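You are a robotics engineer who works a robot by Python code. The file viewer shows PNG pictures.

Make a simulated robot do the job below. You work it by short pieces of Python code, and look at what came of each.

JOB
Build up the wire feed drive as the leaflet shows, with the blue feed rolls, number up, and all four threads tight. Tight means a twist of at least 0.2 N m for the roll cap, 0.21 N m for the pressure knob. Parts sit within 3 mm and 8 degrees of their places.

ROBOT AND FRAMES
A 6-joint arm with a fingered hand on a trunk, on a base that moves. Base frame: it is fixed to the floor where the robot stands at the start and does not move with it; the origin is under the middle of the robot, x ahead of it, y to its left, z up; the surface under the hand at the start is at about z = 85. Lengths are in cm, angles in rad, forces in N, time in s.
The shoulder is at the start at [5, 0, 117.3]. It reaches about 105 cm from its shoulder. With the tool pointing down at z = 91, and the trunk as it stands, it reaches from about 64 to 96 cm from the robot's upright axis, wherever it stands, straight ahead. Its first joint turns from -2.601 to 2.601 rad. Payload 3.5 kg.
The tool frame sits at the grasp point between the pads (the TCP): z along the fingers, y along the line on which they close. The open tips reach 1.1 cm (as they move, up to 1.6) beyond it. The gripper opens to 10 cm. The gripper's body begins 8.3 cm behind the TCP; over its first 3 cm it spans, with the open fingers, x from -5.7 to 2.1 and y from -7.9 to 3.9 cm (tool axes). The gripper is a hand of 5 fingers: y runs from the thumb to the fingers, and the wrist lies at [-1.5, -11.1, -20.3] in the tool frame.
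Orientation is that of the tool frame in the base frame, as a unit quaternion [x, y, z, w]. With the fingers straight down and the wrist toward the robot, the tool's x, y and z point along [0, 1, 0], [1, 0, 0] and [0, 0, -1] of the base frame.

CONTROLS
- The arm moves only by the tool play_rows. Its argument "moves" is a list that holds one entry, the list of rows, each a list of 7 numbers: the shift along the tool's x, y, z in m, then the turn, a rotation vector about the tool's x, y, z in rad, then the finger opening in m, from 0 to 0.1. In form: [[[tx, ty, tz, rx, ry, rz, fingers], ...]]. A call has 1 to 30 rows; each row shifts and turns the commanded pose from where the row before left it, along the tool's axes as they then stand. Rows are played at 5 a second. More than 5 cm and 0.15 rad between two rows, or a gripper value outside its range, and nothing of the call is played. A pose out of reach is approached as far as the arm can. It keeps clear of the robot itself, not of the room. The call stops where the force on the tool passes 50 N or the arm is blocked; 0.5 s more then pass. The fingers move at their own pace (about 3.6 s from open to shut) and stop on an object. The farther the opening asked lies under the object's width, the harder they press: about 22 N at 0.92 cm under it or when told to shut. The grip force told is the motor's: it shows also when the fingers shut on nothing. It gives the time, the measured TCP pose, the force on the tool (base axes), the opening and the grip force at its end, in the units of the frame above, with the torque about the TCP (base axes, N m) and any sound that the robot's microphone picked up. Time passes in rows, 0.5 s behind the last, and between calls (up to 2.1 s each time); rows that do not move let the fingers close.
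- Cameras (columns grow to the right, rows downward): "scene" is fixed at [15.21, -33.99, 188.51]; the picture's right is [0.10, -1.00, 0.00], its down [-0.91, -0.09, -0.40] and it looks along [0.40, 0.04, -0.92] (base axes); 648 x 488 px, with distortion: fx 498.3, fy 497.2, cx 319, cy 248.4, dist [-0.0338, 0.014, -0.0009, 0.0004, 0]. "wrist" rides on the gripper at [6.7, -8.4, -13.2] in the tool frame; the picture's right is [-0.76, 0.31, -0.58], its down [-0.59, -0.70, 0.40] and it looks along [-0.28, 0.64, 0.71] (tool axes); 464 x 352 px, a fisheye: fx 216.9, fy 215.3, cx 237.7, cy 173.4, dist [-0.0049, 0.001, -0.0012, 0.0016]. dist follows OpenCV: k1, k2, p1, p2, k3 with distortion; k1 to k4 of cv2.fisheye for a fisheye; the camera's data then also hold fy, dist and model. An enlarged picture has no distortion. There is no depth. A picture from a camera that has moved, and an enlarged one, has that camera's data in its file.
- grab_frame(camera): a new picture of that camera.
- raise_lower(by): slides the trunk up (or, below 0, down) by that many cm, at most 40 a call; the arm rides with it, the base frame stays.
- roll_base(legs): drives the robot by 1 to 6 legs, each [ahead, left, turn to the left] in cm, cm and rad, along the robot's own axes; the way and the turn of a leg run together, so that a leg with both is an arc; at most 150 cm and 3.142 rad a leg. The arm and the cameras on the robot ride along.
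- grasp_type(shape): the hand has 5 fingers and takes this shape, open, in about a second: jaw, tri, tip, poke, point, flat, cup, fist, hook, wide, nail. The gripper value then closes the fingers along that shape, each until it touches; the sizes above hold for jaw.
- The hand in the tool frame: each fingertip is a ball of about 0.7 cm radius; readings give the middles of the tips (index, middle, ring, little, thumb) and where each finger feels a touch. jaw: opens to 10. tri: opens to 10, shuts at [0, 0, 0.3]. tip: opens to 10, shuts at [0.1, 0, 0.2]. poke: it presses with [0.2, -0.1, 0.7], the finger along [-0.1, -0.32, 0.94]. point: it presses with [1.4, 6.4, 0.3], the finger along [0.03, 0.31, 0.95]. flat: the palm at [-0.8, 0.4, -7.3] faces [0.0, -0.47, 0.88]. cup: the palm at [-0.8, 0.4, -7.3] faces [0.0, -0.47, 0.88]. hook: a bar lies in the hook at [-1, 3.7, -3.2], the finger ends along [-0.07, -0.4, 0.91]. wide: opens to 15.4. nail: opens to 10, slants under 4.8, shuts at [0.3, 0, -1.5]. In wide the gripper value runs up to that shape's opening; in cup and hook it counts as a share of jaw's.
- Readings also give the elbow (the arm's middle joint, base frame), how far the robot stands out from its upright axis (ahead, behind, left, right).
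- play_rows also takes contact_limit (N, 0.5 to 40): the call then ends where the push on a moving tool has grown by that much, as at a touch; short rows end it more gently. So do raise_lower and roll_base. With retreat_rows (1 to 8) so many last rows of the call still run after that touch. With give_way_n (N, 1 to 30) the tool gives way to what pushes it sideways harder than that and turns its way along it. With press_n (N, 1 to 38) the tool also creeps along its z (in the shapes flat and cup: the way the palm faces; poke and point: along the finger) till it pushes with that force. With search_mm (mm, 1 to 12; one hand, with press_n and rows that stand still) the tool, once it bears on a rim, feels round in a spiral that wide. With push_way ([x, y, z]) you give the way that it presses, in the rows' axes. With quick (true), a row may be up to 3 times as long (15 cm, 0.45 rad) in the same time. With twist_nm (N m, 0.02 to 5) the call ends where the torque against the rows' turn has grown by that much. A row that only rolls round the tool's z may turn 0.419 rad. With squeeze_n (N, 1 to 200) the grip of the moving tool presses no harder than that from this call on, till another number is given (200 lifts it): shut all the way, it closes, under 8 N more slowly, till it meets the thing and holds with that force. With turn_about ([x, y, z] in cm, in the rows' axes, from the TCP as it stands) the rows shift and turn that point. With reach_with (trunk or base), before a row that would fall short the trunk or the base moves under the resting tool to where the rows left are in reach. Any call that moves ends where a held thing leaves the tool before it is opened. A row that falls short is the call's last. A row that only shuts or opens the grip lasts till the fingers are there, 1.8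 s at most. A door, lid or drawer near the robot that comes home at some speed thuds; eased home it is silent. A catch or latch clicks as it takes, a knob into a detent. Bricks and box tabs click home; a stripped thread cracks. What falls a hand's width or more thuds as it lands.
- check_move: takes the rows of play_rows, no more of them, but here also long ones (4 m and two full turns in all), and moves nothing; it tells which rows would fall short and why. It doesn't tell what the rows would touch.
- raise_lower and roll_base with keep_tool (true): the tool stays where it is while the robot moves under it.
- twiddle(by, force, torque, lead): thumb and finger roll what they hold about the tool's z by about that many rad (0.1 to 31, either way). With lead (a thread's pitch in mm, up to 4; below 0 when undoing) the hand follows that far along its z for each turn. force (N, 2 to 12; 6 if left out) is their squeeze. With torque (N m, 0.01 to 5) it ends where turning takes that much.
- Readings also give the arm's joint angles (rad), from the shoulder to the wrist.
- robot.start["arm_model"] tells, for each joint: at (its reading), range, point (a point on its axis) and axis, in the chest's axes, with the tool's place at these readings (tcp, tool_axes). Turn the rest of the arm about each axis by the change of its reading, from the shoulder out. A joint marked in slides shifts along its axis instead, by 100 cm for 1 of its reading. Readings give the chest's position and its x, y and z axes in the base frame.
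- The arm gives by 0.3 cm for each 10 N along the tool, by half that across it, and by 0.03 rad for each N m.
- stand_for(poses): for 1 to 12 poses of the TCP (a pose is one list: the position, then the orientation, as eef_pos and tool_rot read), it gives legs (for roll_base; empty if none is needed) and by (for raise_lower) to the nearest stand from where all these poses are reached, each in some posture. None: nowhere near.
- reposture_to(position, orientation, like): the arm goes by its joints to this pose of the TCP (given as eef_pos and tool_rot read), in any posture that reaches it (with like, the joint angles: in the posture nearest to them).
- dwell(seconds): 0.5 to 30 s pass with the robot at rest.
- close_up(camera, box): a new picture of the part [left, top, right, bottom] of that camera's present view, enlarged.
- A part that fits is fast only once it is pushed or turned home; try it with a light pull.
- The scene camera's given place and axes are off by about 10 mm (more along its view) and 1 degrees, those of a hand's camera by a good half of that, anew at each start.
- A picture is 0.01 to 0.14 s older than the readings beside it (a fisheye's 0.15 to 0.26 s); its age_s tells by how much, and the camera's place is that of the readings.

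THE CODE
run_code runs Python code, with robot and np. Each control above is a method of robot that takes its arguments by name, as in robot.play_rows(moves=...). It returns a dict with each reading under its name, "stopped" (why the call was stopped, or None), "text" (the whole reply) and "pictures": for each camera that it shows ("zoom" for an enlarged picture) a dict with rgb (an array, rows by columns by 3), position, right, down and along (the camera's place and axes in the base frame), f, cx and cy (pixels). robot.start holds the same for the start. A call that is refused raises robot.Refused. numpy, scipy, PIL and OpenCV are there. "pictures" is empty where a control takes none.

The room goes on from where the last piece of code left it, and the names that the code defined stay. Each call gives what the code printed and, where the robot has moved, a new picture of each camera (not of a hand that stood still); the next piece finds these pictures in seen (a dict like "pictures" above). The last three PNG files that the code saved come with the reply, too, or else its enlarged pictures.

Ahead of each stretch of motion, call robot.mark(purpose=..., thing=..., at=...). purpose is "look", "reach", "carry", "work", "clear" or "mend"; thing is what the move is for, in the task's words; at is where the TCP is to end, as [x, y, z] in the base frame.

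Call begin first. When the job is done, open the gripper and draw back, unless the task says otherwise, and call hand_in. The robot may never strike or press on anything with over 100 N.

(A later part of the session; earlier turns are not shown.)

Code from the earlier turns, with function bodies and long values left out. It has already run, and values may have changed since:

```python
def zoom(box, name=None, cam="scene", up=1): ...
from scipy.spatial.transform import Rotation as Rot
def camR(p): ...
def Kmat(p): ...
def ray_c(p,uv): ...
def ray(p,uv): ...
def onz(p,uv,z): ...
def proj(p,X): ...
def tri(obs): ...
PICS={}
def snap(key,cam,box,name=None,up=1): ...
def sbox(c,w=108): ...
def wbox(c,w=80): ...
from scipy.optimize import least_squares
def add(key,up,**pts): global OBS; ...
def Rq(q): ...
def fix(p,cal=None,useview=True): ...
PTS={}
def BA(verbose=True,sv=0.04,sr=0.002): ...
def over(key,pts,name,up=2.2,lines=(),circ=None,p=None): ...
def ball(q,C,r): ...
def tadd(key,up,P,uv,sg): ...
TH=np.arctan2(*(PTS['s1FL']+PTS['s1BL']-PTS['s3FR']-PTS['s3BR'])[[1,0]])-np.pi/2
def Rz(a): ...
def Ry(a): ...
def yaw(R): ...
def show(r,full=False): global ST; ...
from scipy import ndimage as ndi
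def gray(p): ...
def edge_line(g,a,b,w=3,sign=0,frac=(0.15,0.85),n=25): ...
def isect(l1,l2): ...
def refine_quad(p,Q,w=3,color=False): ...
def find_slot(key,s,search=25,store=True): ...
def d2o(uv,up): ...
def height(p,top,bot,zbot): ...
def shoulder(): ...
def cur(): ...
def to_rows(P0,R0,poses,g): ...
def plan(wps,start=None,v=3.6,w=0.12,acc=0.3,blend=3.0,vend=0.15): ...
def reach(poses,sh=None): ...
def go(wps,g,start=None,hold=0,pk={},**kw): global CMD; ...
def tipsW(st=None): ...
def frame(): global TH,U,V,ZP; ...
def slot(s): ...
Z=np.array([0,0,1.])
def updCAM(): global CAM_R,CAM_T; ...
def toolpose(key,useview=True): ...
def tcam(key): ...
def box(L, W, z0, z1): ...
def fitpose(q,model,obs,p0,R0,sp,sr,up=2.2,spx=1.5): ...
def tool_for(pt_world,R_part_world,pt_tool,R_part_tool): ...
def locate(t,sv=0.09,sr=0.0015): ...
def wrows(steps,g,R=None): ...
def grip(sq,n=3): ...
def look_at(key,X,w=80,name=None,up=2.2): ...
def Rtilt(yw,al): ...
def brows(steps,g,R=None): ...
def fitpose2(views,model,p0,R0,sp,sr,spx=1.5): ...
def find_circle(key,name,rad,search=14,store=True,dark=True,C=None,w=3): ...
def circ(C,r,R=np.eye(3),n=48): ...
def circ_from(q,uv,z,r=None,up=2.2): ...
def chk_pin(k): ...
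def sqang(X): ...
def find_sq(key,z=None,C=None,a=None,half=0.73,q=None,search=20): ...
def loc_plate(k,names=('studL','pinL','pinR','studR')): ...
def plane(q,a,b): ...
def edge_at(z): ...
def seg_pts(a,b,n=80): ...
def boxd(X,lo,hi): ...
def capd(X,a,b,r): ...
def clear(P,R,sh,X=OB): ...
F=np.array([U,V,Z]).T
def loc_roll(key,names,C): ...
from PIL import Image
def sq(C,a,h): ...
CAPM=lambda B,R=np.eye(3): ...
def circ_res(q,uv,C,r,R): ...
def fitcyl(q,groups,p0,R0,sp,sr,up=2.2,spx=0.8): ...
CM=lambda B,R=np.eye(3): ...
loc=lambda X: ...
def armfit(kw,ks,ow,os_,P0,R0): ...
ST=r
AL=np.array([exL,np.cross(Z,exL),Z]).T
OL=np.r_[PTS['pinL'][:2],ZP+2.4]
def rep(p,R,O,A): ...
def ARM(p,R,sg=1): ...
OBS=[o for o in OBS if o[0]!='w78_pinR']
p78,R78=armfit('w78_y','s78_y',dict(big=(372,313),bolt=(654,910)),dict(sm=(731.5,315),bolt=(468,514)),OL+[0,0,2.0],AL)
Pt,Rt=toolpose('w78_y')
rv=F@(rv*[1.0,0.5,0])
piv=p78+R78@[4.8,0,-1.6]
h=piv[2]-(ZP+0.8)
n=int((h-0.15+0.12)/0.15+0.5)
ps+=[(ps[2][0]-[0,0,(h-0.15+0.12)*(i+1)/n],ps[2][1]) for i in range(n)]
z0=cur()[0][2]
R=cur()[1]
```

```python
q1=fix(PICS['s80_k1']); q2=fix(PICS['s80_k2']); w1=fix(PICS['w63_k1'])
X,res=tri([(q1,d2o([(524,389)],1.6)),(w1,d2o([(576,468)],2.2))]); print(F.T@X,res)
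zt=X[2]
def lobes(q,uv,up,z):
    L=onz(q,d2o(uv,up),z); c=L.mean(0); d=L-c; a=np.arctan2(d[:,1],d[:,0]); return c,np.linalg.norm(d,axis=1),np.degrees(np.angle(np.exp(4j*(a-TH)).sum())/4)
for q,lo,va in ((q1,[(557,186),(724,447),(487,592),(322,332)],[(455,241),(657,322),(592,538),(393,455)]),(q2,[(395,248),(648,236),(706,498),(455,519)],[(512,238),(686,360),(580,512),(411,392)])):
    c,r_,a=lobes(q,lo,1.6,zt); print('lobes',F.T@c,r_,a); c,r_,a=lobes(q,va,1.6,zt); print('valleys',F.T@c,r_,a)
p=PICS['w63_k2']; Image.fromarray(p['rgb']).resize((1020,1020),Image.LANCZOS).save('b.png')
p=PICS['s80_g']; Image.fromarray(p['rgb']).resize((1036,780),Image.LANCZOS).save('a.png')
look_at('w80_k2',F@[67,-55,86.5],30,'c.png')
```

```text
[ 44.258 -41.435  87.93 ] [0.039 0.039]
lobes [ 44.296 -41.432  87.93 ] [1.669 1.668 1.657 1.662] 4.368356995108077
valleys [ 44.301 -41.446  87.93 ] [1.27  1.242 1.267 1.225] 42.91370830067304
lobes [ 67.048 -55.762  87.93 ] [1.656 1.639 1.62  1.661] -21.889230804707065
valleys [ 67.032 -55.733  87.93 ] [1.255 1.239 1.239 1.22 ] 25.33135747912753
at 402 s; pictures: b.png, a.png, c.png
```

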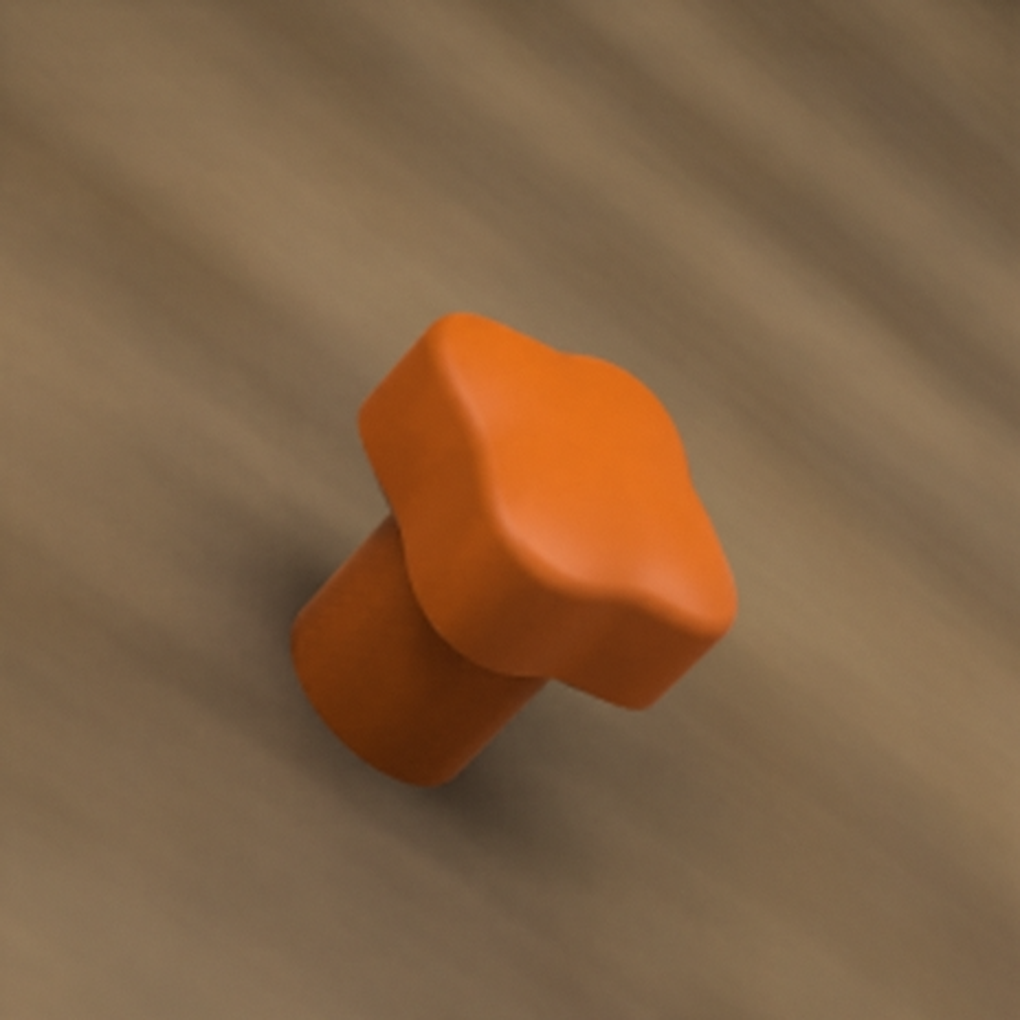

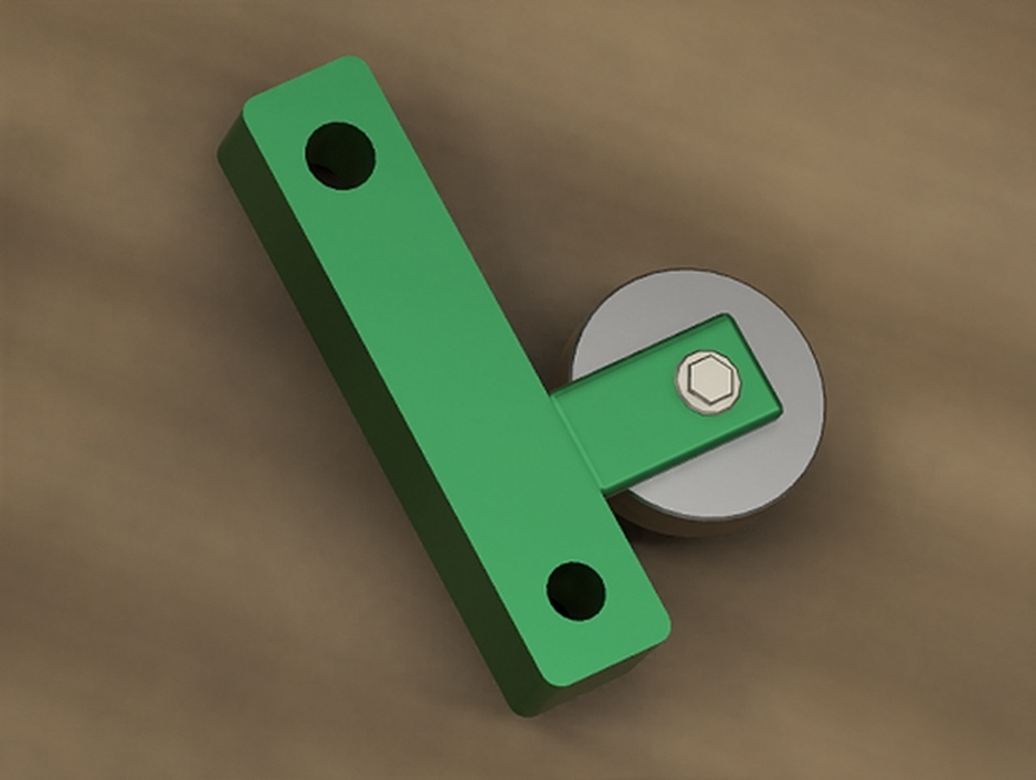

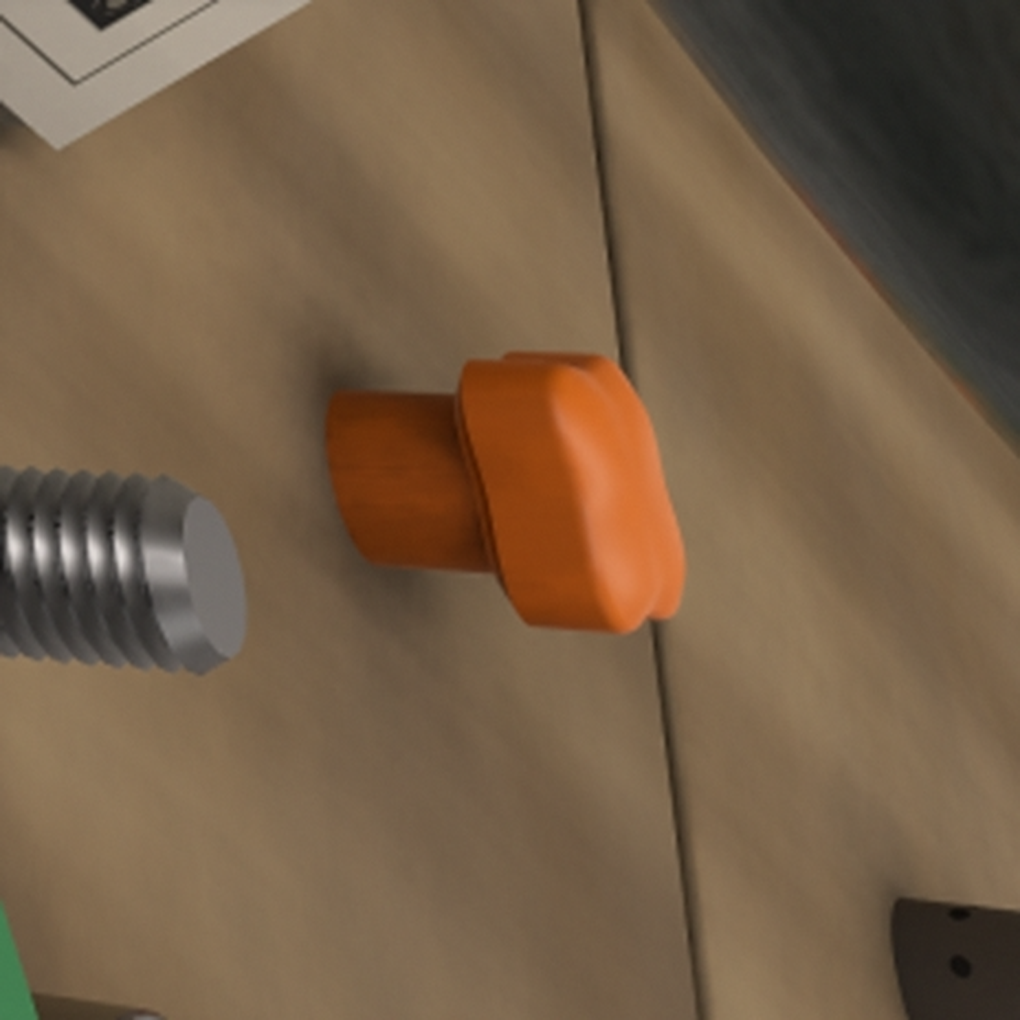

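```python
qs=fix(PICS['s80_g']); qw=fix(PICS['w63_gr'])
for n,a,b_ in (('gBig',(340,156),(393,261)),('gSm',(576,591),(659,768)),('gBolt',(711,379),(838,603))):
    X,res=tri([(qs,d2o([a],1.6)),(qw,d2o([b_],2.2))]); print(n,F.T@X,res, F.T@PTS[n] if n in PTS else '')
PTS['gBolt']=X
GS=PTS['gSm'].copy(); ex=PTS['gBig']-GS; ex/=np.linalg.norm(ex); AG=np.array([ex,np.cross(Z,ex),Z]).T
print(AG.T@(X-GS))
yg=np.arctan2(ex[1],ex[0])+np.pi/2; RGp=Ry(yg); GG=GS+AG@np.array([4.55,0,-0.65]); print(np.degrees(yg-TH),F.T@GG)
K1=F@[44.29,-41.43,87.6]; K2=F@[67.04,-55.75,87.6]
exR=PTS['studR']-PTS['pinR']; exR[2]=0; exR/=np.linalg.norm(exR); AR=np.array([exR,np.cross(Z,exR),Z]).T; OR_=np.r_[PTS['pinR'][:2],ZP+2.4]
GRp=OR_+AR@np.array([4.55,0,-0.65])
rad=np.radians
for s in ([-10,-40,119],[-10,-46,119],[-12,-44,120],[-8,-36,120]):
    sh=F@np.array(s,float); print(s)
    print(' green',reach([(GG,RGp),(GG+[0,0,4],RGp)],sh),'| +8',reach([(GG+[0,0,8],RGp)],sh))
    print(' place',reach([(GRp,Ry(TH)),(GRp+[0,0,5],Ry(TH))],sh))
    print(' k1',reach([(K1,Ry(TH+rad(46))),(K1+[0,0,10],Ry(TH+rad(46)))],sh),'| -44',reach([(K1,Ry(TH+rad(-44))),(K1+[0,0,10],Ry(TH+rad(-44)))],sh))
    print(' k2',reach([(K2,Ry(TH+rad(24)))],sh))
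    print(' studs',reach([(PTS['studR']+[0,0,2],Ry(TH+rad(a))) for a in(46,24,0,-20)],sh),reach([(PTS['studL']+[0,0,2],Ry(TH+rad(a))) for a in(46,24,0,-20)],sh))
print(clear(GG,RGp,sh),clear(K2,Ry(TH+rad(24)),sh))
```

```text
gBig [ 58.108 -39.517  87.351] [0.015 0.015] [ 58.114 -39.496  87.359]
gSm [ 52.657 -44.649  87.389] [0.011 0.011] [ 52.666 -44.649  87.359]
gBolt [ 56.489 -45.784  87.593] [0.002 0.002] 
[ 1.998 -3.451  0.234]
133.40464433209704 [ 55.972 -41.523  86.709]
[-10, -40, 119]
 green n=2 wrist dist 75.6..76.1 (48..81) bend 1.91..1.95 | +8 n=1 wrist dist 75.3..75.3 (48..81) bend 2.00..2.00
 place n=2 wrist dist 56.7..56.9 (48..81) bend 0.86..0.94
 k1 n=2 wrist dist 48.8..50.0 (48..81) bend 1.06..1.23 | -44 n=2 wrist dist 45.6..46.9 (48..81) bend 0.98..1.16
 k2 n=1 wrist dist 71.8..71.8 (48..81) bend 0.97..0.97
 studs n=4 wrist dist 56.0..59.5 (48..81) bend 0.91..1.08 n=4 wrist dist 62.1..64.7 (48..81) bend 0.90..1.17
[-10, -46, 119]
 green n=2 wrist dist 75.2..75.7 (48..81) bend 1.87..1.92 | +8 n=1 wrist dist 74.8..74.8 (48..81) bend 1.97..1.97
 place n=2 wrist dist 58.5..58.7 (48..81) bend 0.88..0.96
 k1 n=2 wrist dist 47.9..49.1 (48..81) bend 0.99..1.17 | -44 n=2 wrist dist 46.6..47.9 (48..81) bend 1.05..1.23
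 k2 n=1 wrist dist 70.2..70.2 (48..81) bend 0.93..0.93
 studs n=4 wrist dist 57.5..60.1 (48..81) bend 0.91..1.07 n=4 wrist dist 64.8..68.1 (48..81) bend 0.90..1.21
[-12, -44, 120]
 green n=2 wrist dist 77.3..77.9 (48..81) bend 1.87..1.92 | +8 n=1 wrist dist 77.0..77.0 (48..81) bend 1.97..1.97
 place n=2 wrist dist 59.7..60.0 (48..81) bend 0.86..0.94
 k1 n=2 wrist dist 50.1..51.5 (48..81) bend 1.00..1.17 | -44 n=2 wrist dist 48.2..49.6 (48..81) bend 1.01..1.18
 k2 n=1 wrist dist 72.7..72.7 (48..81) bend 0.93..0.93
 studs n=4 wrist dist 58.9..61.9 (48..81) bend 0.90..1.04 n=4 wrist dist 65.6..68.6 (48..81) bend 0.88..1.17
[-8, -36, 120]
 green n=2 wrist dist 74.3..74.9 (48..81) bend 1.91..1.96 | +8 n=1 wrist dist 73.9..73.9 (48..81) bend 2.01..2.01
 place n=2 wrist dist 53.8..54.2 (48..81) bend 0.82..0.91
 k1 n=2 wrist dist 47.9..49.4 (48..81) bend 1.10..1.26 | -44 n=2 wrist dist 43.3..44.9 (48..81) bend 0.90..1.09
 k2 n=1 wrist dist 71.4..71.4 (48..81) bend 0.99..0.99
 studs n=4 wrist dist 53.4..57.4 (48..81) bend 0.88..1.10 n=4 wrist dist 58.7..61.0 (48..81) bend 0.88..1.13
{'L': np.float64(74.90050007541859), 'boom': np.float64(19.540010477692512), 'fore': np.float64(9.348311683307), 'wrist': np.float64(8.048311683306999), 'flange': np.float64(8.598564458067498), 'hand': np.float64(3.0575147731888905), 'cam': np.float64(14.636255239840178), 'camz': np.float64(14.941086210841775)} {'L': np.float64(71.37993756840795), 'boom': np.float64(26.57943778062254), 'fore': np.float64(21.139690986418984), 'wrist': np.float64(19.83969098641898), 'flange': np.float64(11.001572339171389), 'hand': np.float64(5.084637837409647), 'cam': np.float64(15.661098585749652), 'camz': np.float64(15.832123607977763)}
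at 402 s; pictures: none, as the robot has not moved
```

```python
P,R=cur()
robot.mark(purpose='clear',thing='yellow arm',at=[float(x) for x in P+[0,0,15]])
r=show(robot.play_rows(moves=[[[0,0,0,0,0,0,0.034]]+brows([[0,0,0.3],[0,0,0.7],[0,0,0.7],[0,0,0.3]],3.4)],squeeze_n=11))
assert not r['stopped'] and ST['grip_force']<2
r=show(robot.raise_lower(by=13.0))
assert not r['stopped']
robot.mark(purpose='reach',thing='green arm',at=[float(x) for x in GG])
th=0.27; bx=np.array(ST['robot x, y, heading']); off=Rz(bx[2]).T@(shoulder()-np.r_[bx[:2],0]); off[2]=0
tb=F@np.array([-12.3,-43,0])-Rz(bx[2]+th)@off
d=(Rz(bx[2]).T@(tb-np.r_[bx[:2],0]))[:2]
Vm=np.array([[np.sin(th),-(1-np.cos(th))],[1-np.cos(th),np.sin(th)]])/th
al=np.linalg.solve(Vm,d); print(d,al)
r=show(robot.roll_base(legs=[[float(al[0]),float(al[1]),th]]))
print(F.T@shoulder(),F.T@cur()[0])
snap('s81','scene',sbox((310,300),130),'a.png',up=1.6)
```

```text
time_s: 404.2
eef_pos: [51.13, -24.84, 95.15]
tool_rot: [0.792, 0.607, -0.059, 0.039]
wrist_force: [0.2, -0.6, 0.7]
wrist_torque: [0.03, 0.0, -0.01]
grip_width: 3.46
grip_force: 0.1
fingertips: [[0.99, 2.39, 0.41], [-0.91, 2.39, 0.29], [-2.29, -1.62, -4.12], [-3.31, -1.51, -4.85], [0.04, -2.54, 0.27]]
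joint angles: [0.478, 1.726, 0.0, 0.07, 0.019, -1.075, -0.269]
joints allow a turn about the tool's z of: [2.094, -0.873]
robot x, y, heading: [-12.28, 4.22, -0.007]
chest position: [-12.16, 4.49, 107.11]
time_s: 406.5
eef_pos: [51.22, -24.84, 107.98]
tool_rot: [0.792, 0.607, -0.059, 0.038]
wrist_force: [-0.1, 0.0, 0.0]
wrist_torque: [-0.03, -0.01, -0.01]
grip_width: 3.46
grip_force: 0.2
fingertips: [[0.99, 2.39, 0.41], [-0.91, 2.39, 0.29], [-2.29, -1.62, -4.12], [-3.31, -1.51, -4.85], [0.04, -2.54, 0.27]]
joint angles: [0.478, 1.726, 0.0, 0.07, 0.021, -1.077, -0.269]
robot x, y, heading: [-12.28, 4.22, -0.007]
chest position: [-12.07, 4.47, 119.97]
[-15.36  -44.343] [-21.253 -41.999]
time_s: 409.5
eef_pos: [41.39, -51.36, 108.02]
tool_rot: [0.701, 0.71, -0.054, 0.046]
wrist_force: [-0.2, 0.4, 0.4]
wrist_torque: [-0.01, -0.03, 0.0]
grip_width: 3.46
grip_force: 0.1
fingertips: [[0.99, 2.39, 0.41], [-0.91, 2.39, 0.29], [-2.29, -1.62, -4.12], [-3.31, -1.51, -4.85], [0.04, -2.54, 0.27]]
joint angles: [0.478, 1.728, 0.0, 0.07, 0.019, -1.079, -0.269]
robot x, y, heading: [-27.25, -40.27, 0.279]
chest position: [-27.44, -40.43, 119.88]
[-11.77  -43.567 119.876] [ 53.215 -38.976 108.02 ]
at 410 s; pictures: scene, wrist, a.png
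```

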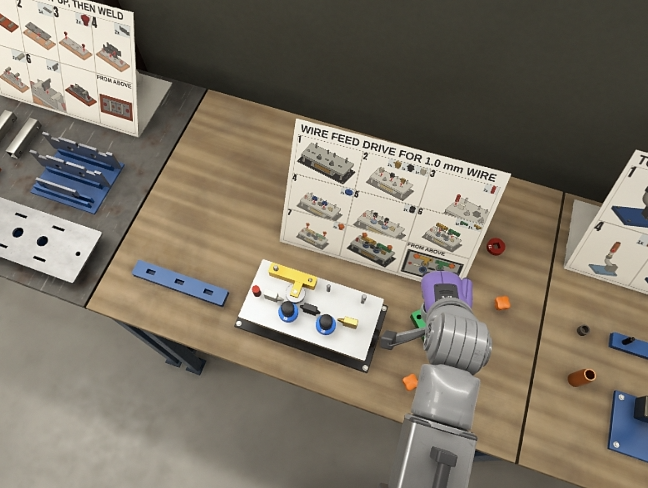

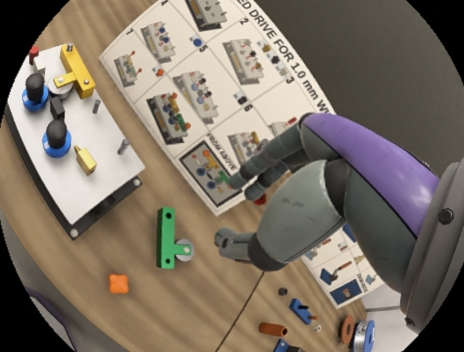

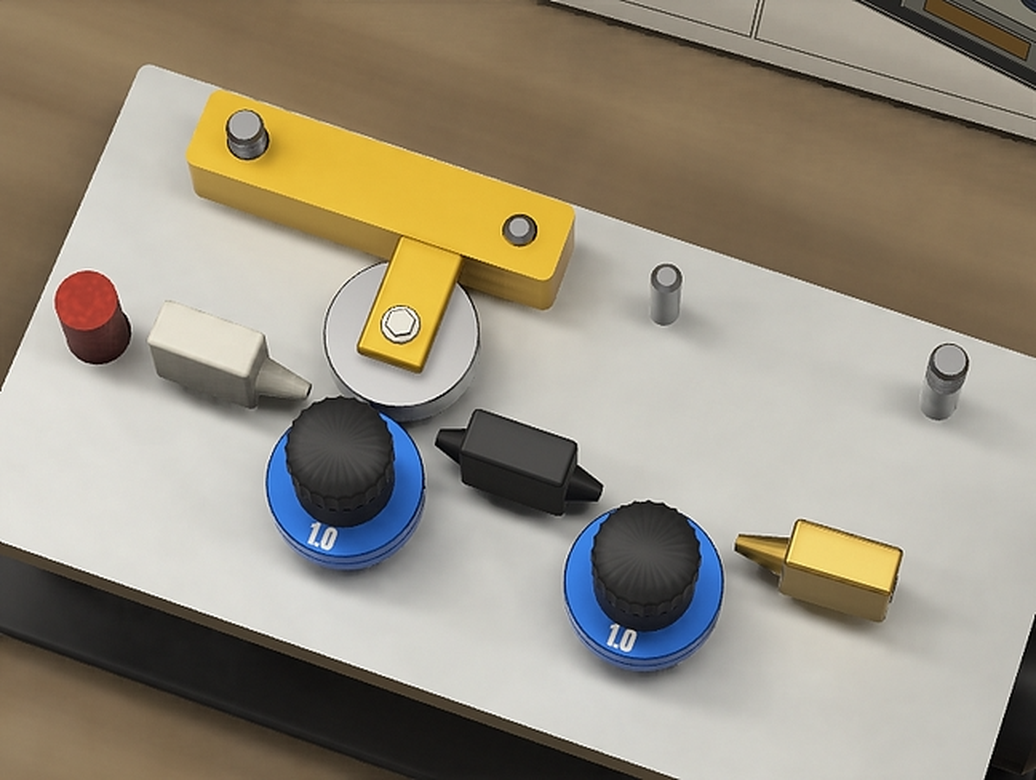

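```python
wps=[(GG+[0,0,5.0],RGp),(GG+[0,0,3.0],RGp)]
pk=dict(blend=[1.8],v=3.0,w=0.13,acc=0.2,vend=0.1)
ps=plan(wps,**pk); mc={k:round(min(float(clear(p,r_,shoulder())[k]) for p,r_ in ps),1) for k in('boom','wrist','flange','hand','cam')}; print(mc,reach(ps))
t=robot.check_move(moves=[to_rows(*cur(),ps,3.6)])['text']; print(t)
if t.startswith('every row') and min(mc.values())>3:
    r=go(wps,3.6,hold=2,pk=pk)
    look_at('w82_g',GG+AG@[-1.5,-1,0],140,'b.png')
```

```text
{'boom': 21.2, 'wrist': 9.5, 'flange': 10.1, 'hand': 4.4, 'cam': 16.1} n=22 wrist dist 55.0..77.3 (48..81) bend 1.08..1.92
every row is in reach
fingertips at the last pose, as now bent (base frame): [[41.5, -52.9, 89.4], [43.1, -52.1, 89.4], [46.2, -54.9, 93.9], [47.1, -54.4, 94.7], [44.6, -56.8, 89.5]]
n=24 wrist dist 55.0..77.3 (48..81) bend 1.08..1.92
time_s: 414.4
eef_pos: [43.49, -54.74, 89.83]
tool_rot: [-0.245, 0.969, -0.001, 0.003]
wrist_force: [-0.1, 0.0, -0.3]
mean force: [0.22, -0.06, 0.09]
wrist_torque: [-0.03, 0.01, -0.01]
grip_width: 3.61
grip_force: 0.1
fingertips: [[0.95, 2.55, 0.34], [-0.92, 2.52, 0.35], [-2.29, -1.62, -4.12], [-3.31, -1.51, -4.85], [0.03, -2.62, 0.27]]
joint angles: [0.6, 1.445, 0.0, 0.293, 0.452, -1.911, -2.346]
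joints allow a turn about the tool's z of: [4.887, -0.175]
robot x, y, heading: [-27.24, -40.25, 0.277]
chest position: [-27.4, -40.47, 119.88]
err [ 0.091 -0.21   0.121] [-0.    -0.006 -0.002]
at 414 s; pictures: scene, wrist, b.png
```

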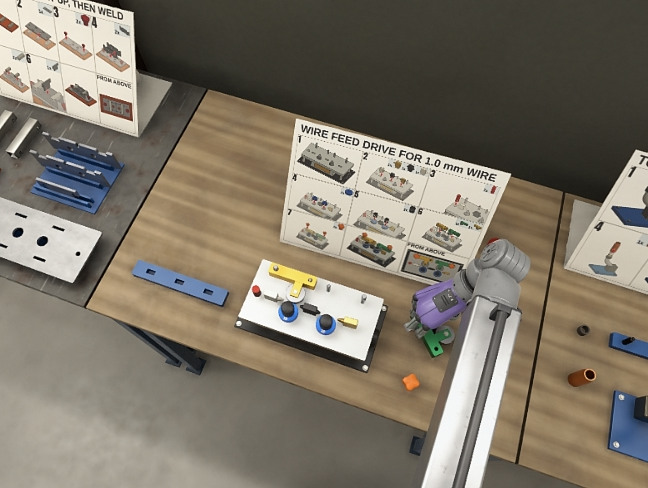

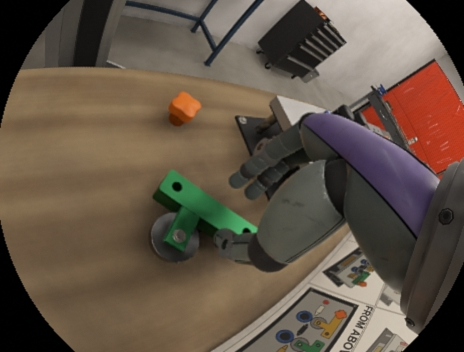

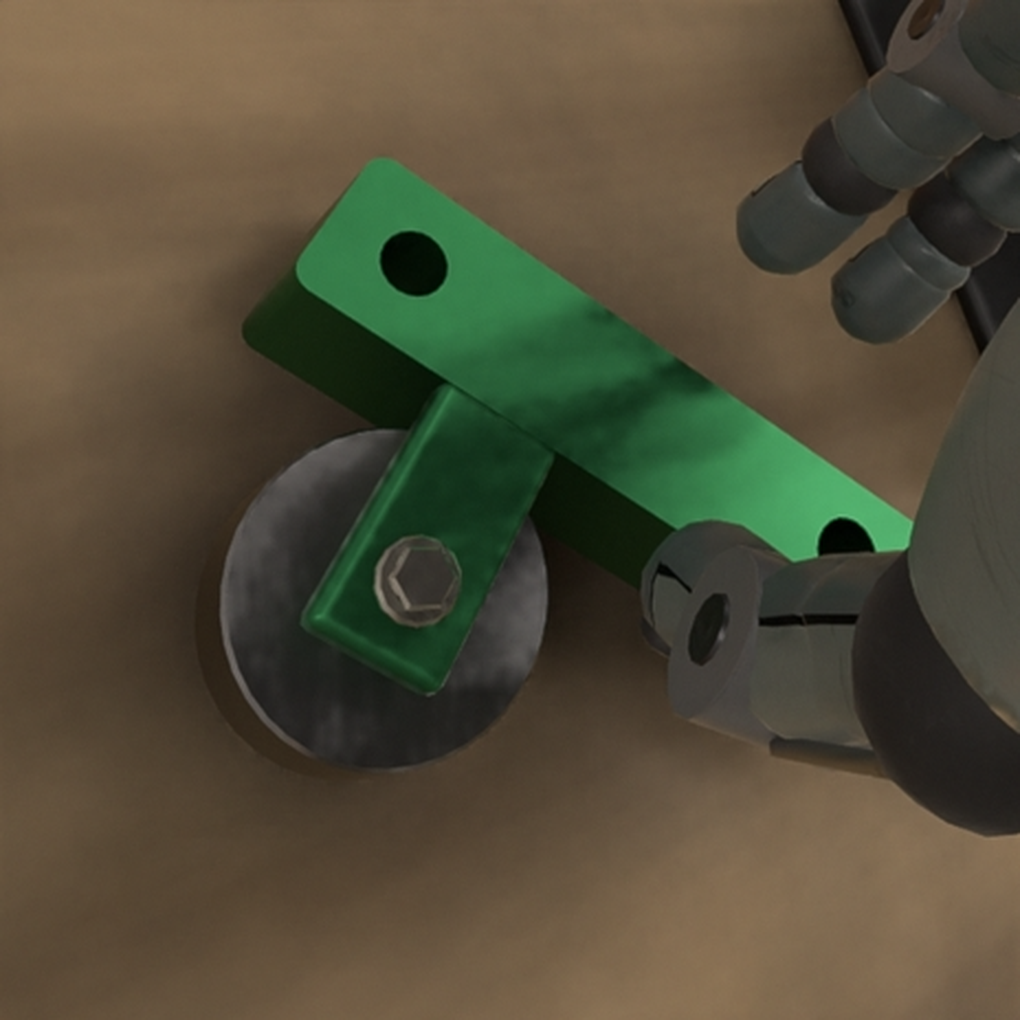

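```python
add('w82_g',2.2,gSm=(414,263),gBolt=(425,578)); locate(ST['time_s'])
Pt,Rt=toolpose('w82_g'); locg=lambda X:(AG.T@(X-GS)).round(2); print(locg(Pt))
r=go([(GG,RGp)],3.1,start=(Pt,Rt),hold=1,pk=dict(v=0.9,acc=0.3,vend=0.2))
print(locg(cur()[0]))
if ST.get('touch') is None and np.linalg.norm(ST['wrist_force'])<2.5:
    r=grip(12,3)
look_at('w83_g',GG+AG@[-1.5,-1,0],140,'b.png')
```

```text
view 414.4 [-0.008 -0.01   0.052  0.     0.    -0.   ] cost 0.7 2
[4.59 0.04 2.49]
n=8 wrist dist 77.1..77.6 (48..81) bend 1.88..1.91
time_s: 416.1
eef_pos: [43.48, -54.67, 86.56]
tool_rot: [-0.246, 0.969, 0.001, -0.003]
wrist_force: [0.8, -0.2, -0.2]
wrist_torque: [0.03, -0.02, 0.0]
grip_width: 3.2
grip_force: 0.1
fingertips: [[0.93, 2.31, 0.38], [-0.81, 2.31, 0.35], [-2.35, -1.68, -4.15], [-3.31, -1.51, -4.85], [0.01, -2.3, 0.35]]
touch: [-, -, -, -, [0.67, -2.81, -0.19]]
joint angles: [0.6, 1.403, 0.0, 0.298, 0.442, -1.881, -2.36]
joints allow a turn about the tool's z of: [5.061, -0.349]
robot x, y, heading: [-27.24, -40.25, 0.277]
chest position: [-27.39, -40.46, 119.88]
err [ 0.081 -0.14  -0.149] [ 0.     0.006 -0.   ]
[ 4.55 -0.16 -0.8 ]
at 416 s; pictures: scene, wrist, b.png
```

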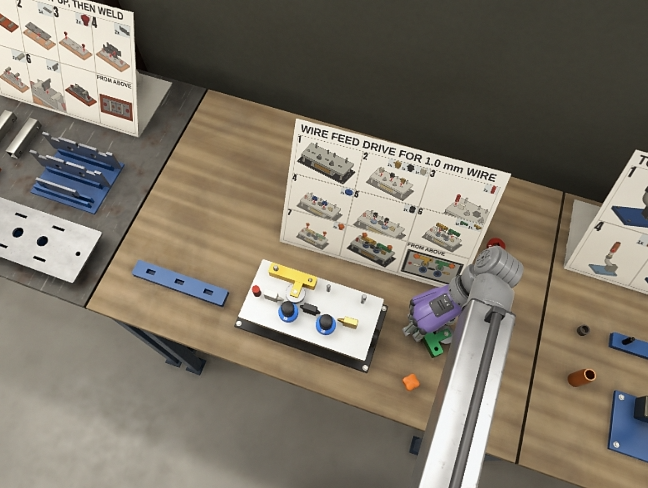

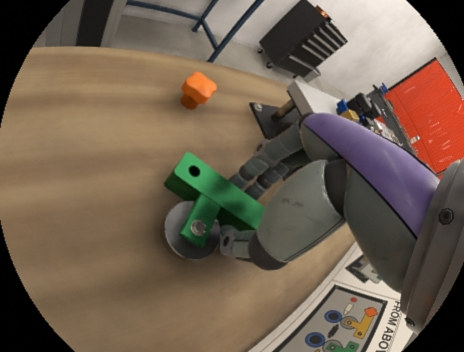

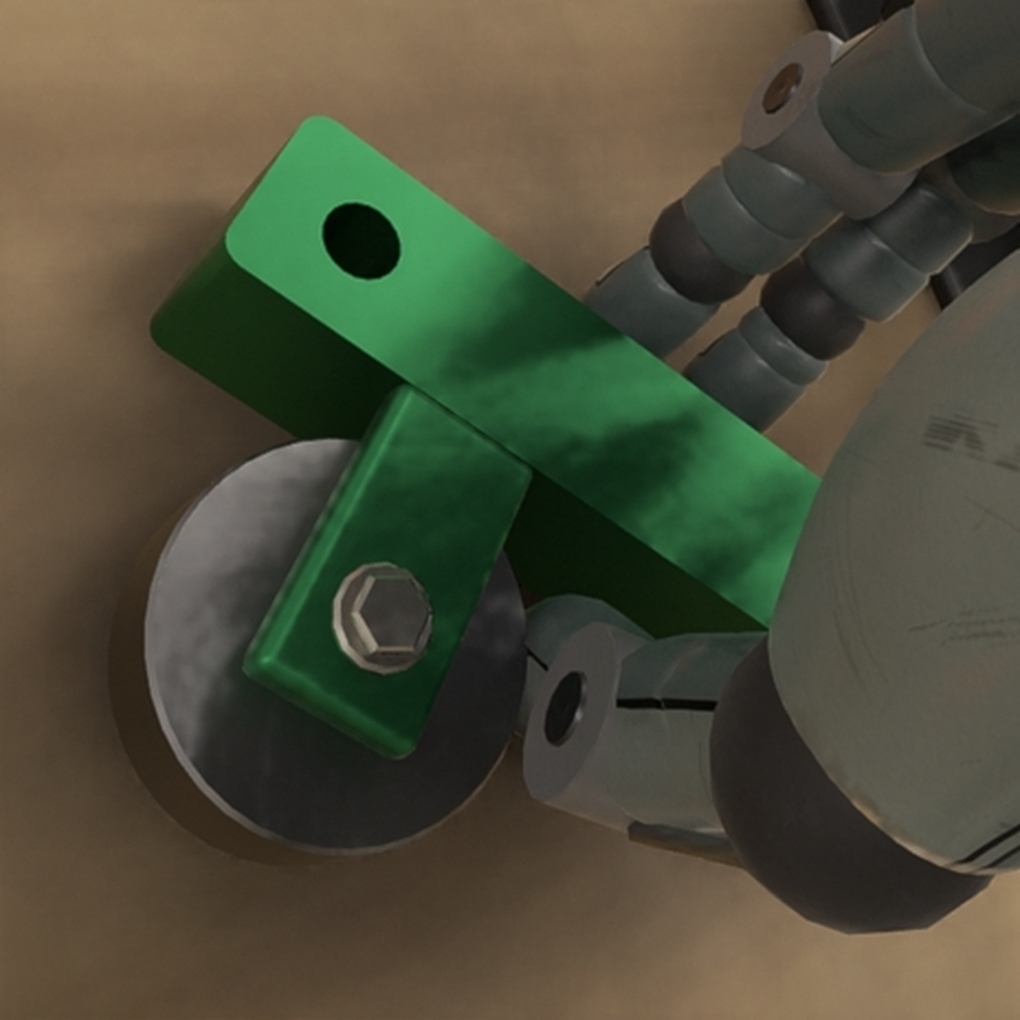

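```python
r=show(robot.play_rows(moves=[[[0,0.0012,-0.0012,0,0,0,0.0]]+[[0,0,0,0,0,0,0.0]]*3],squeeze_n=12))
t_=ST.get('touch')
if t_ and t_[0] and t_[1] and t_[4] and ST['grip_force']>9:
    robot.mark(purpose='carry',thing='green arm',at=[float(x) for x in GRp])
    r=show(robot.play_rows(moves=[brows([[0,0,0.2],[0,0,0.5],[0,0,0.7],[0,0,0.6]],0.0)]))
look_at('w84_g',cur()[0]+AG@[-1.5,-1,0],140,'b.png')
snap('s84_g','scene',sbox((436,338),60),'a.png',up=1.6)
```

```text
time_s: 417.4
eef_pos: [43.42, -54.58, 86.74]
tool_rot: [-0.245, 0.97, 0.001, -0.003]
wrist_force: [0.2, -0.3, 0.2]
mean force: [-0.33, 0.48, 0.34]
wrist_torque: [0.03, -0.02, 0.0]
grip_width: 1.93
grip_force: 12.1
fingertips: [[0.95, 1.51, 0.37], [-0.91, 1.52, 0.33], [-2.45, -1.69, -4.19], [-3.35, -1.53, -4.99], [0.03, -1.85, 0.28]]
touch: [[0.86, 0.91, 0.41], [-0.87, 1.04, 0.32], -, -, [-0.01, -1.19, 0.33]]
joint angles: [0.599, 1.405, 0.0, 0.298, 0.443, -1.881, -2.358]
joints allow a turn about the tool's z of: [5.061, -0.349]
robot x, y, heading: [-27.24, -40.25, 0.277]
chest position: [-27.4, -40.46, 119.88]
time_s: 418.7
eef_pos: [43.53, -54.47, 88.64]
tool_rot: [-0.246, 0.969, 0.001, -0.002]
wrist_force: [-0.1, 0.3, -2.5]
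wrist_torque: [0.08, 0.01, 0.03]
grip_width: 1.76
grip_force: 12.1
fingertips: [[0.95, 1.51, 0.37], [-0.93, 1.4, 0.45], [-2.35, -1.96, -5.37], [-3.23, -1.77, -6.35], [0.03, -1.85, 0.28]]
touch: [[0.88, 0.97, 0.37], [-0.88, 0.98, 0.42], -, -, [-0.01, -1.19, 0.26]]
joint angles: [0.597, 1.429, 0.0, 0.297, 0.45, -1.904, -2.346]
joints allow a turn about the tool's z of: [4.887, -0.349]
robot x, y, heading: [-27.24, -40.25, 0.277]
chest position: [-27.39, -40.39, 119.97]
at 419 s; pictures: scene, wrist, b.png, a.png
```

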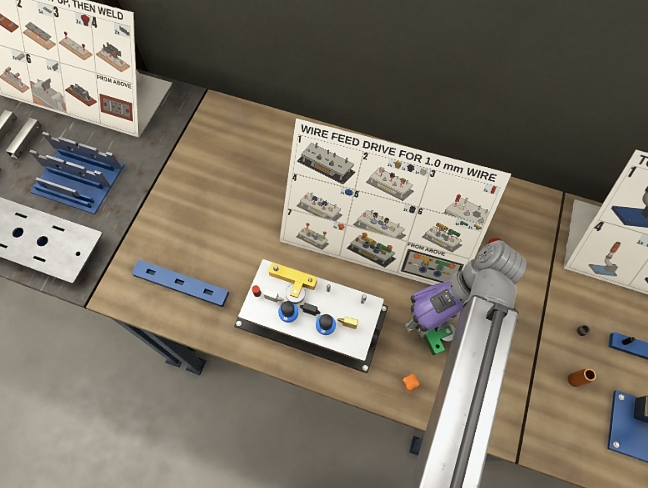

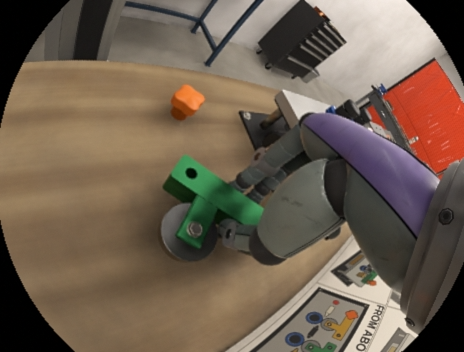

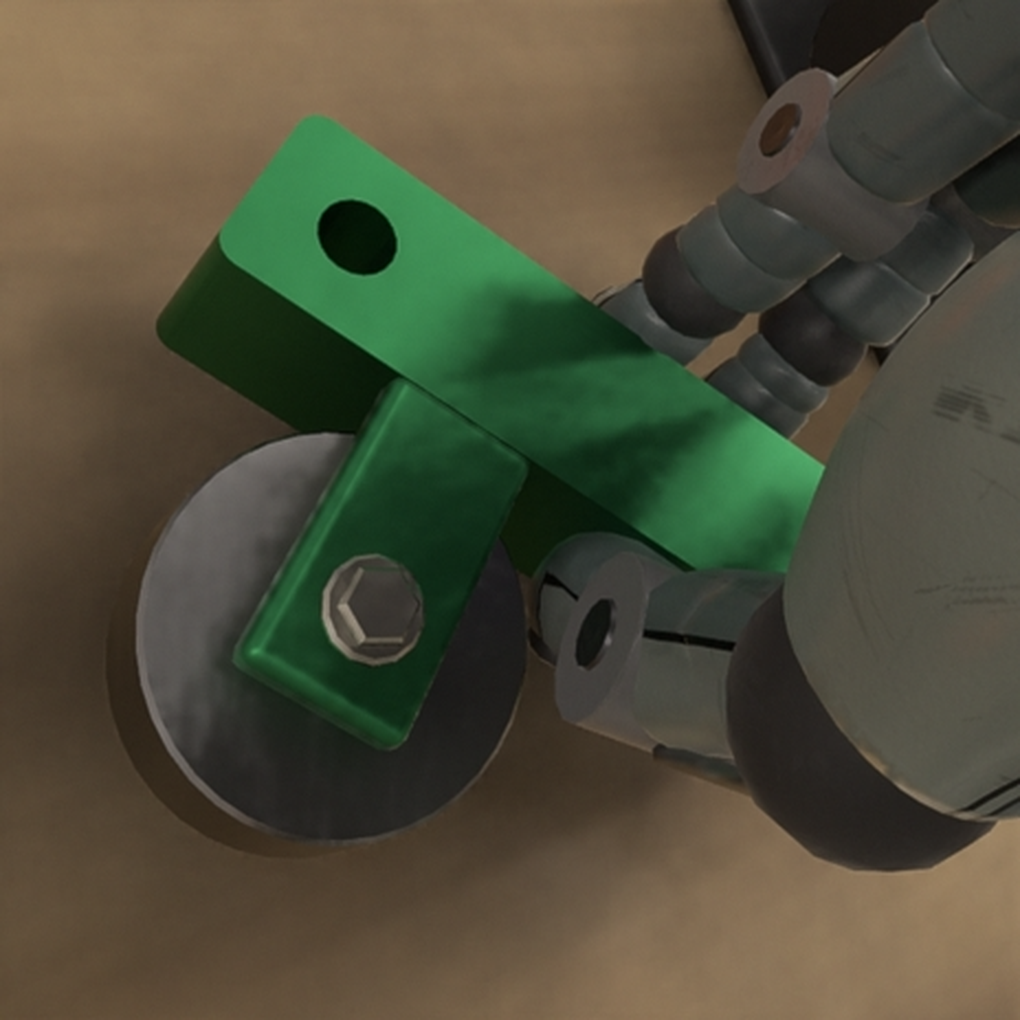

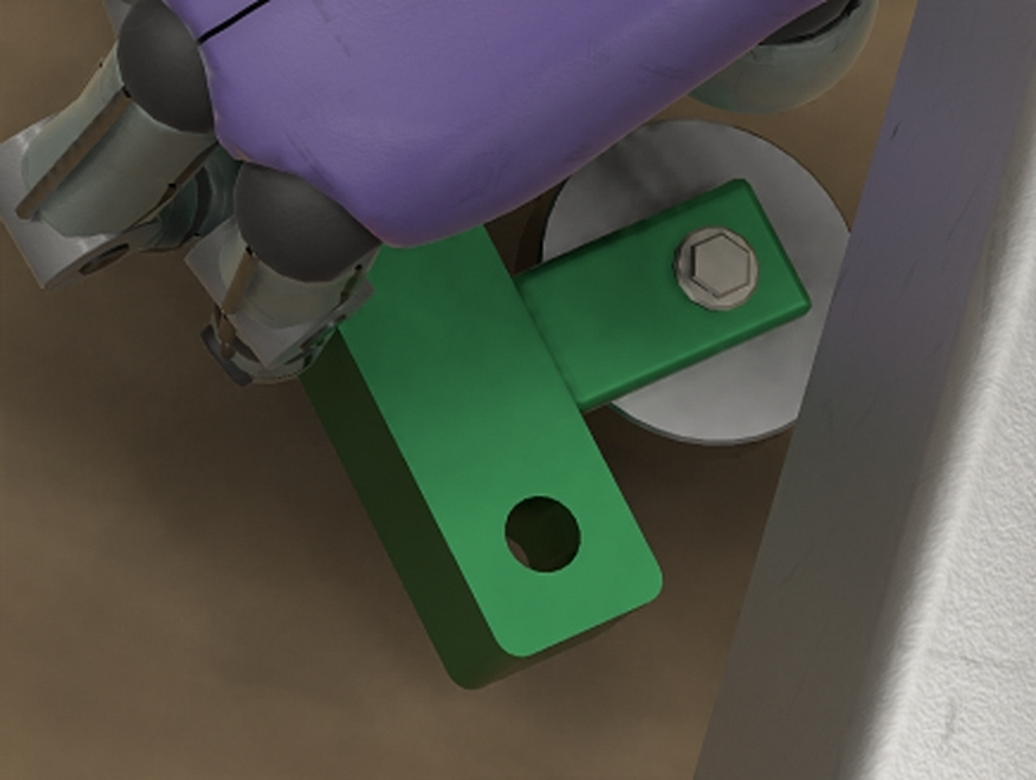

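```python
AMG={'sm':np.array([0,0,0.]),'big':np.array([7.49,0,0]),'bolt':np.array([2.0,-3.45,0.23])}
def seg(a,b,n=8): 
    a,b=np.array(a,float),np.array(b,float); return [(a+(b-a)*t,(b-a)/np.linalg.norm(b-a)) for t in np.linspace(0,1,n)]
def edgefit(views,model,p0,R0,it=3):
    # views: (key,up,pointobs,edge samples)
    p,R=p0,R0
    for k in range(it):
        E=[]
        for key,up,obs,es in views:
            q=fix(PICS[key]); im=PICS[key]['rgb'].astype(float); ee=[]
            for X,t in es:
                a=proj(q,p+R@X); b=proj(q,p+R@(X+0.05*t)); tt=(b-a)/np.linalg.norm(b-a); n=np.array([tt[1],-tt[0]])
                w=[9,4,2.5][min(k,2)]; s=np.arange(-w,w+.01,.1)
                G=0
                for ch in range(3):
                    pr=np.mean([ndi.map_coordinates(im[...,ch],[(a[1]+s*n[1]+o*tt[1]),(a[0]+s*n[0]+o*tt[0])],order=1,mode='nearest') for o in(-2,-1,0,1,2)],0)
                    G=G+np.gradient(ndi.gaussian_filter1d(pr,7))**2
                ee.append((X,a+s[np.argmax(G)]*n,n))
            E.append((q,up,obs,ee))
        def f(x):
            Rr=Rot.from_rotvec(x[3:]).as_matrix()@R; out=[]
            for q,up,obs,ee in E:
                if obs: out.append(((proj(q,np.array([model[n] for n in obs])@Rr.T+p+x[:3])-d2o(list(obs.values()),up))/0.5).ravel())
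                if ee: out.append(np.sum((proj(q,np.array([e[0] for e in ee])@Rr.T+p+x[:3])-np.array([e[1] for e in ee]))*np.array([e[2] for e in ee]),1)/1.0)
            return np.r_[np.concatenate(out),x[:3]/1.0,x[3:]/0.2]
        s=least_squares(f,np.zeros(6),loss='soft_l1'); p=p+s.x[:3]; R=Rot.from_rotvec(s.x[3:]).as_matrix()@R
    print('res',s.fun[:-6].round(1)); return p,R
EW=seg([-0.8,1.1,0],[5.5,1.1,0],10)+seg([-0.8,-1.1,0],[0.9,-1.1,0],4)+seg([3.1,-1.1,0],[4.0,-1.1,0],3)+seg([-0.8,-1.1,-2.4],[0.7,-1.1,-2.4],4)+seg([-1.22,-0.7,0],[-1.22,0.7,0],4)
ES=seg([-0.8,1.1,0],[2.2,1.1,0],6)+seg([-0.8,-1.1,0],[0.9,-1.1,0],4)+seg([-0.8,1.1,-2.4],[2.2,1.1,-2.4],6)+seg([-1.22,-0.7,0],[-1.22,0.7,0],4)
ow=dict(sm=(357,237),bolt=(382,606)); os_=dict(sm=(542.5,534),bolt=(722,265))
p,R=fitpose2([(fix(PICS['w84_g']),2.2,ow),(fix(PICS['s84_g']),1.6,os_)],AMG,GS+[0,0,1.6],AG,1.0,0.1)
p84,R84=edgefit([('w84_g',2.2,ow,EW),('s84_g',1.6,os_,ES)],AMG,p,R)
Pt,Rt=toolpose('w84_g'); print('grip pt',(R84.T@(Pt+Rt@[0,-0.1,0.33]-p84)).round(2),np.degrees(R84[2,:2]))
over('w84_g',[],'b.png',lines=ARM(p84,R84,-1)); over('s84_g',[],'a.png',up=1.6,lines=ARM(p84,R84,-1))
```

```text
fit px [ 0.   0.1 -0.8 -0.7  0.1 -0.1 -0.3 -0.8] d [ 0.126  0.131  0.071 -0.012 -0.021 -0.016]
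res [ 1.   0.1 -2.2 -0.7 -0.1 -0.3 -0.3 -0.3 -0.2 -0.1  0.1  0.1 -0.2 -0.4  0.6  0.6  0.6  0.6  0.4  0.4  0.3 -0.8 -0.8 -0.8 -0.8  0.6  0.5  0.5  0.4 -0.2 -1.
 -0.6 -1.4 -0.3 -0.3 -0.4 -0.5 -0.5 -0.5  0.2  0.   0.  -0.1  0.5  0.4  0.4  0.3  0.1  0.2  0.4  0.3  0.2  0.1]
grip pt [ 4.53  0.08 -0.89] [2.891 0.414]
at 419 s; pictures: b.png, a.png
```

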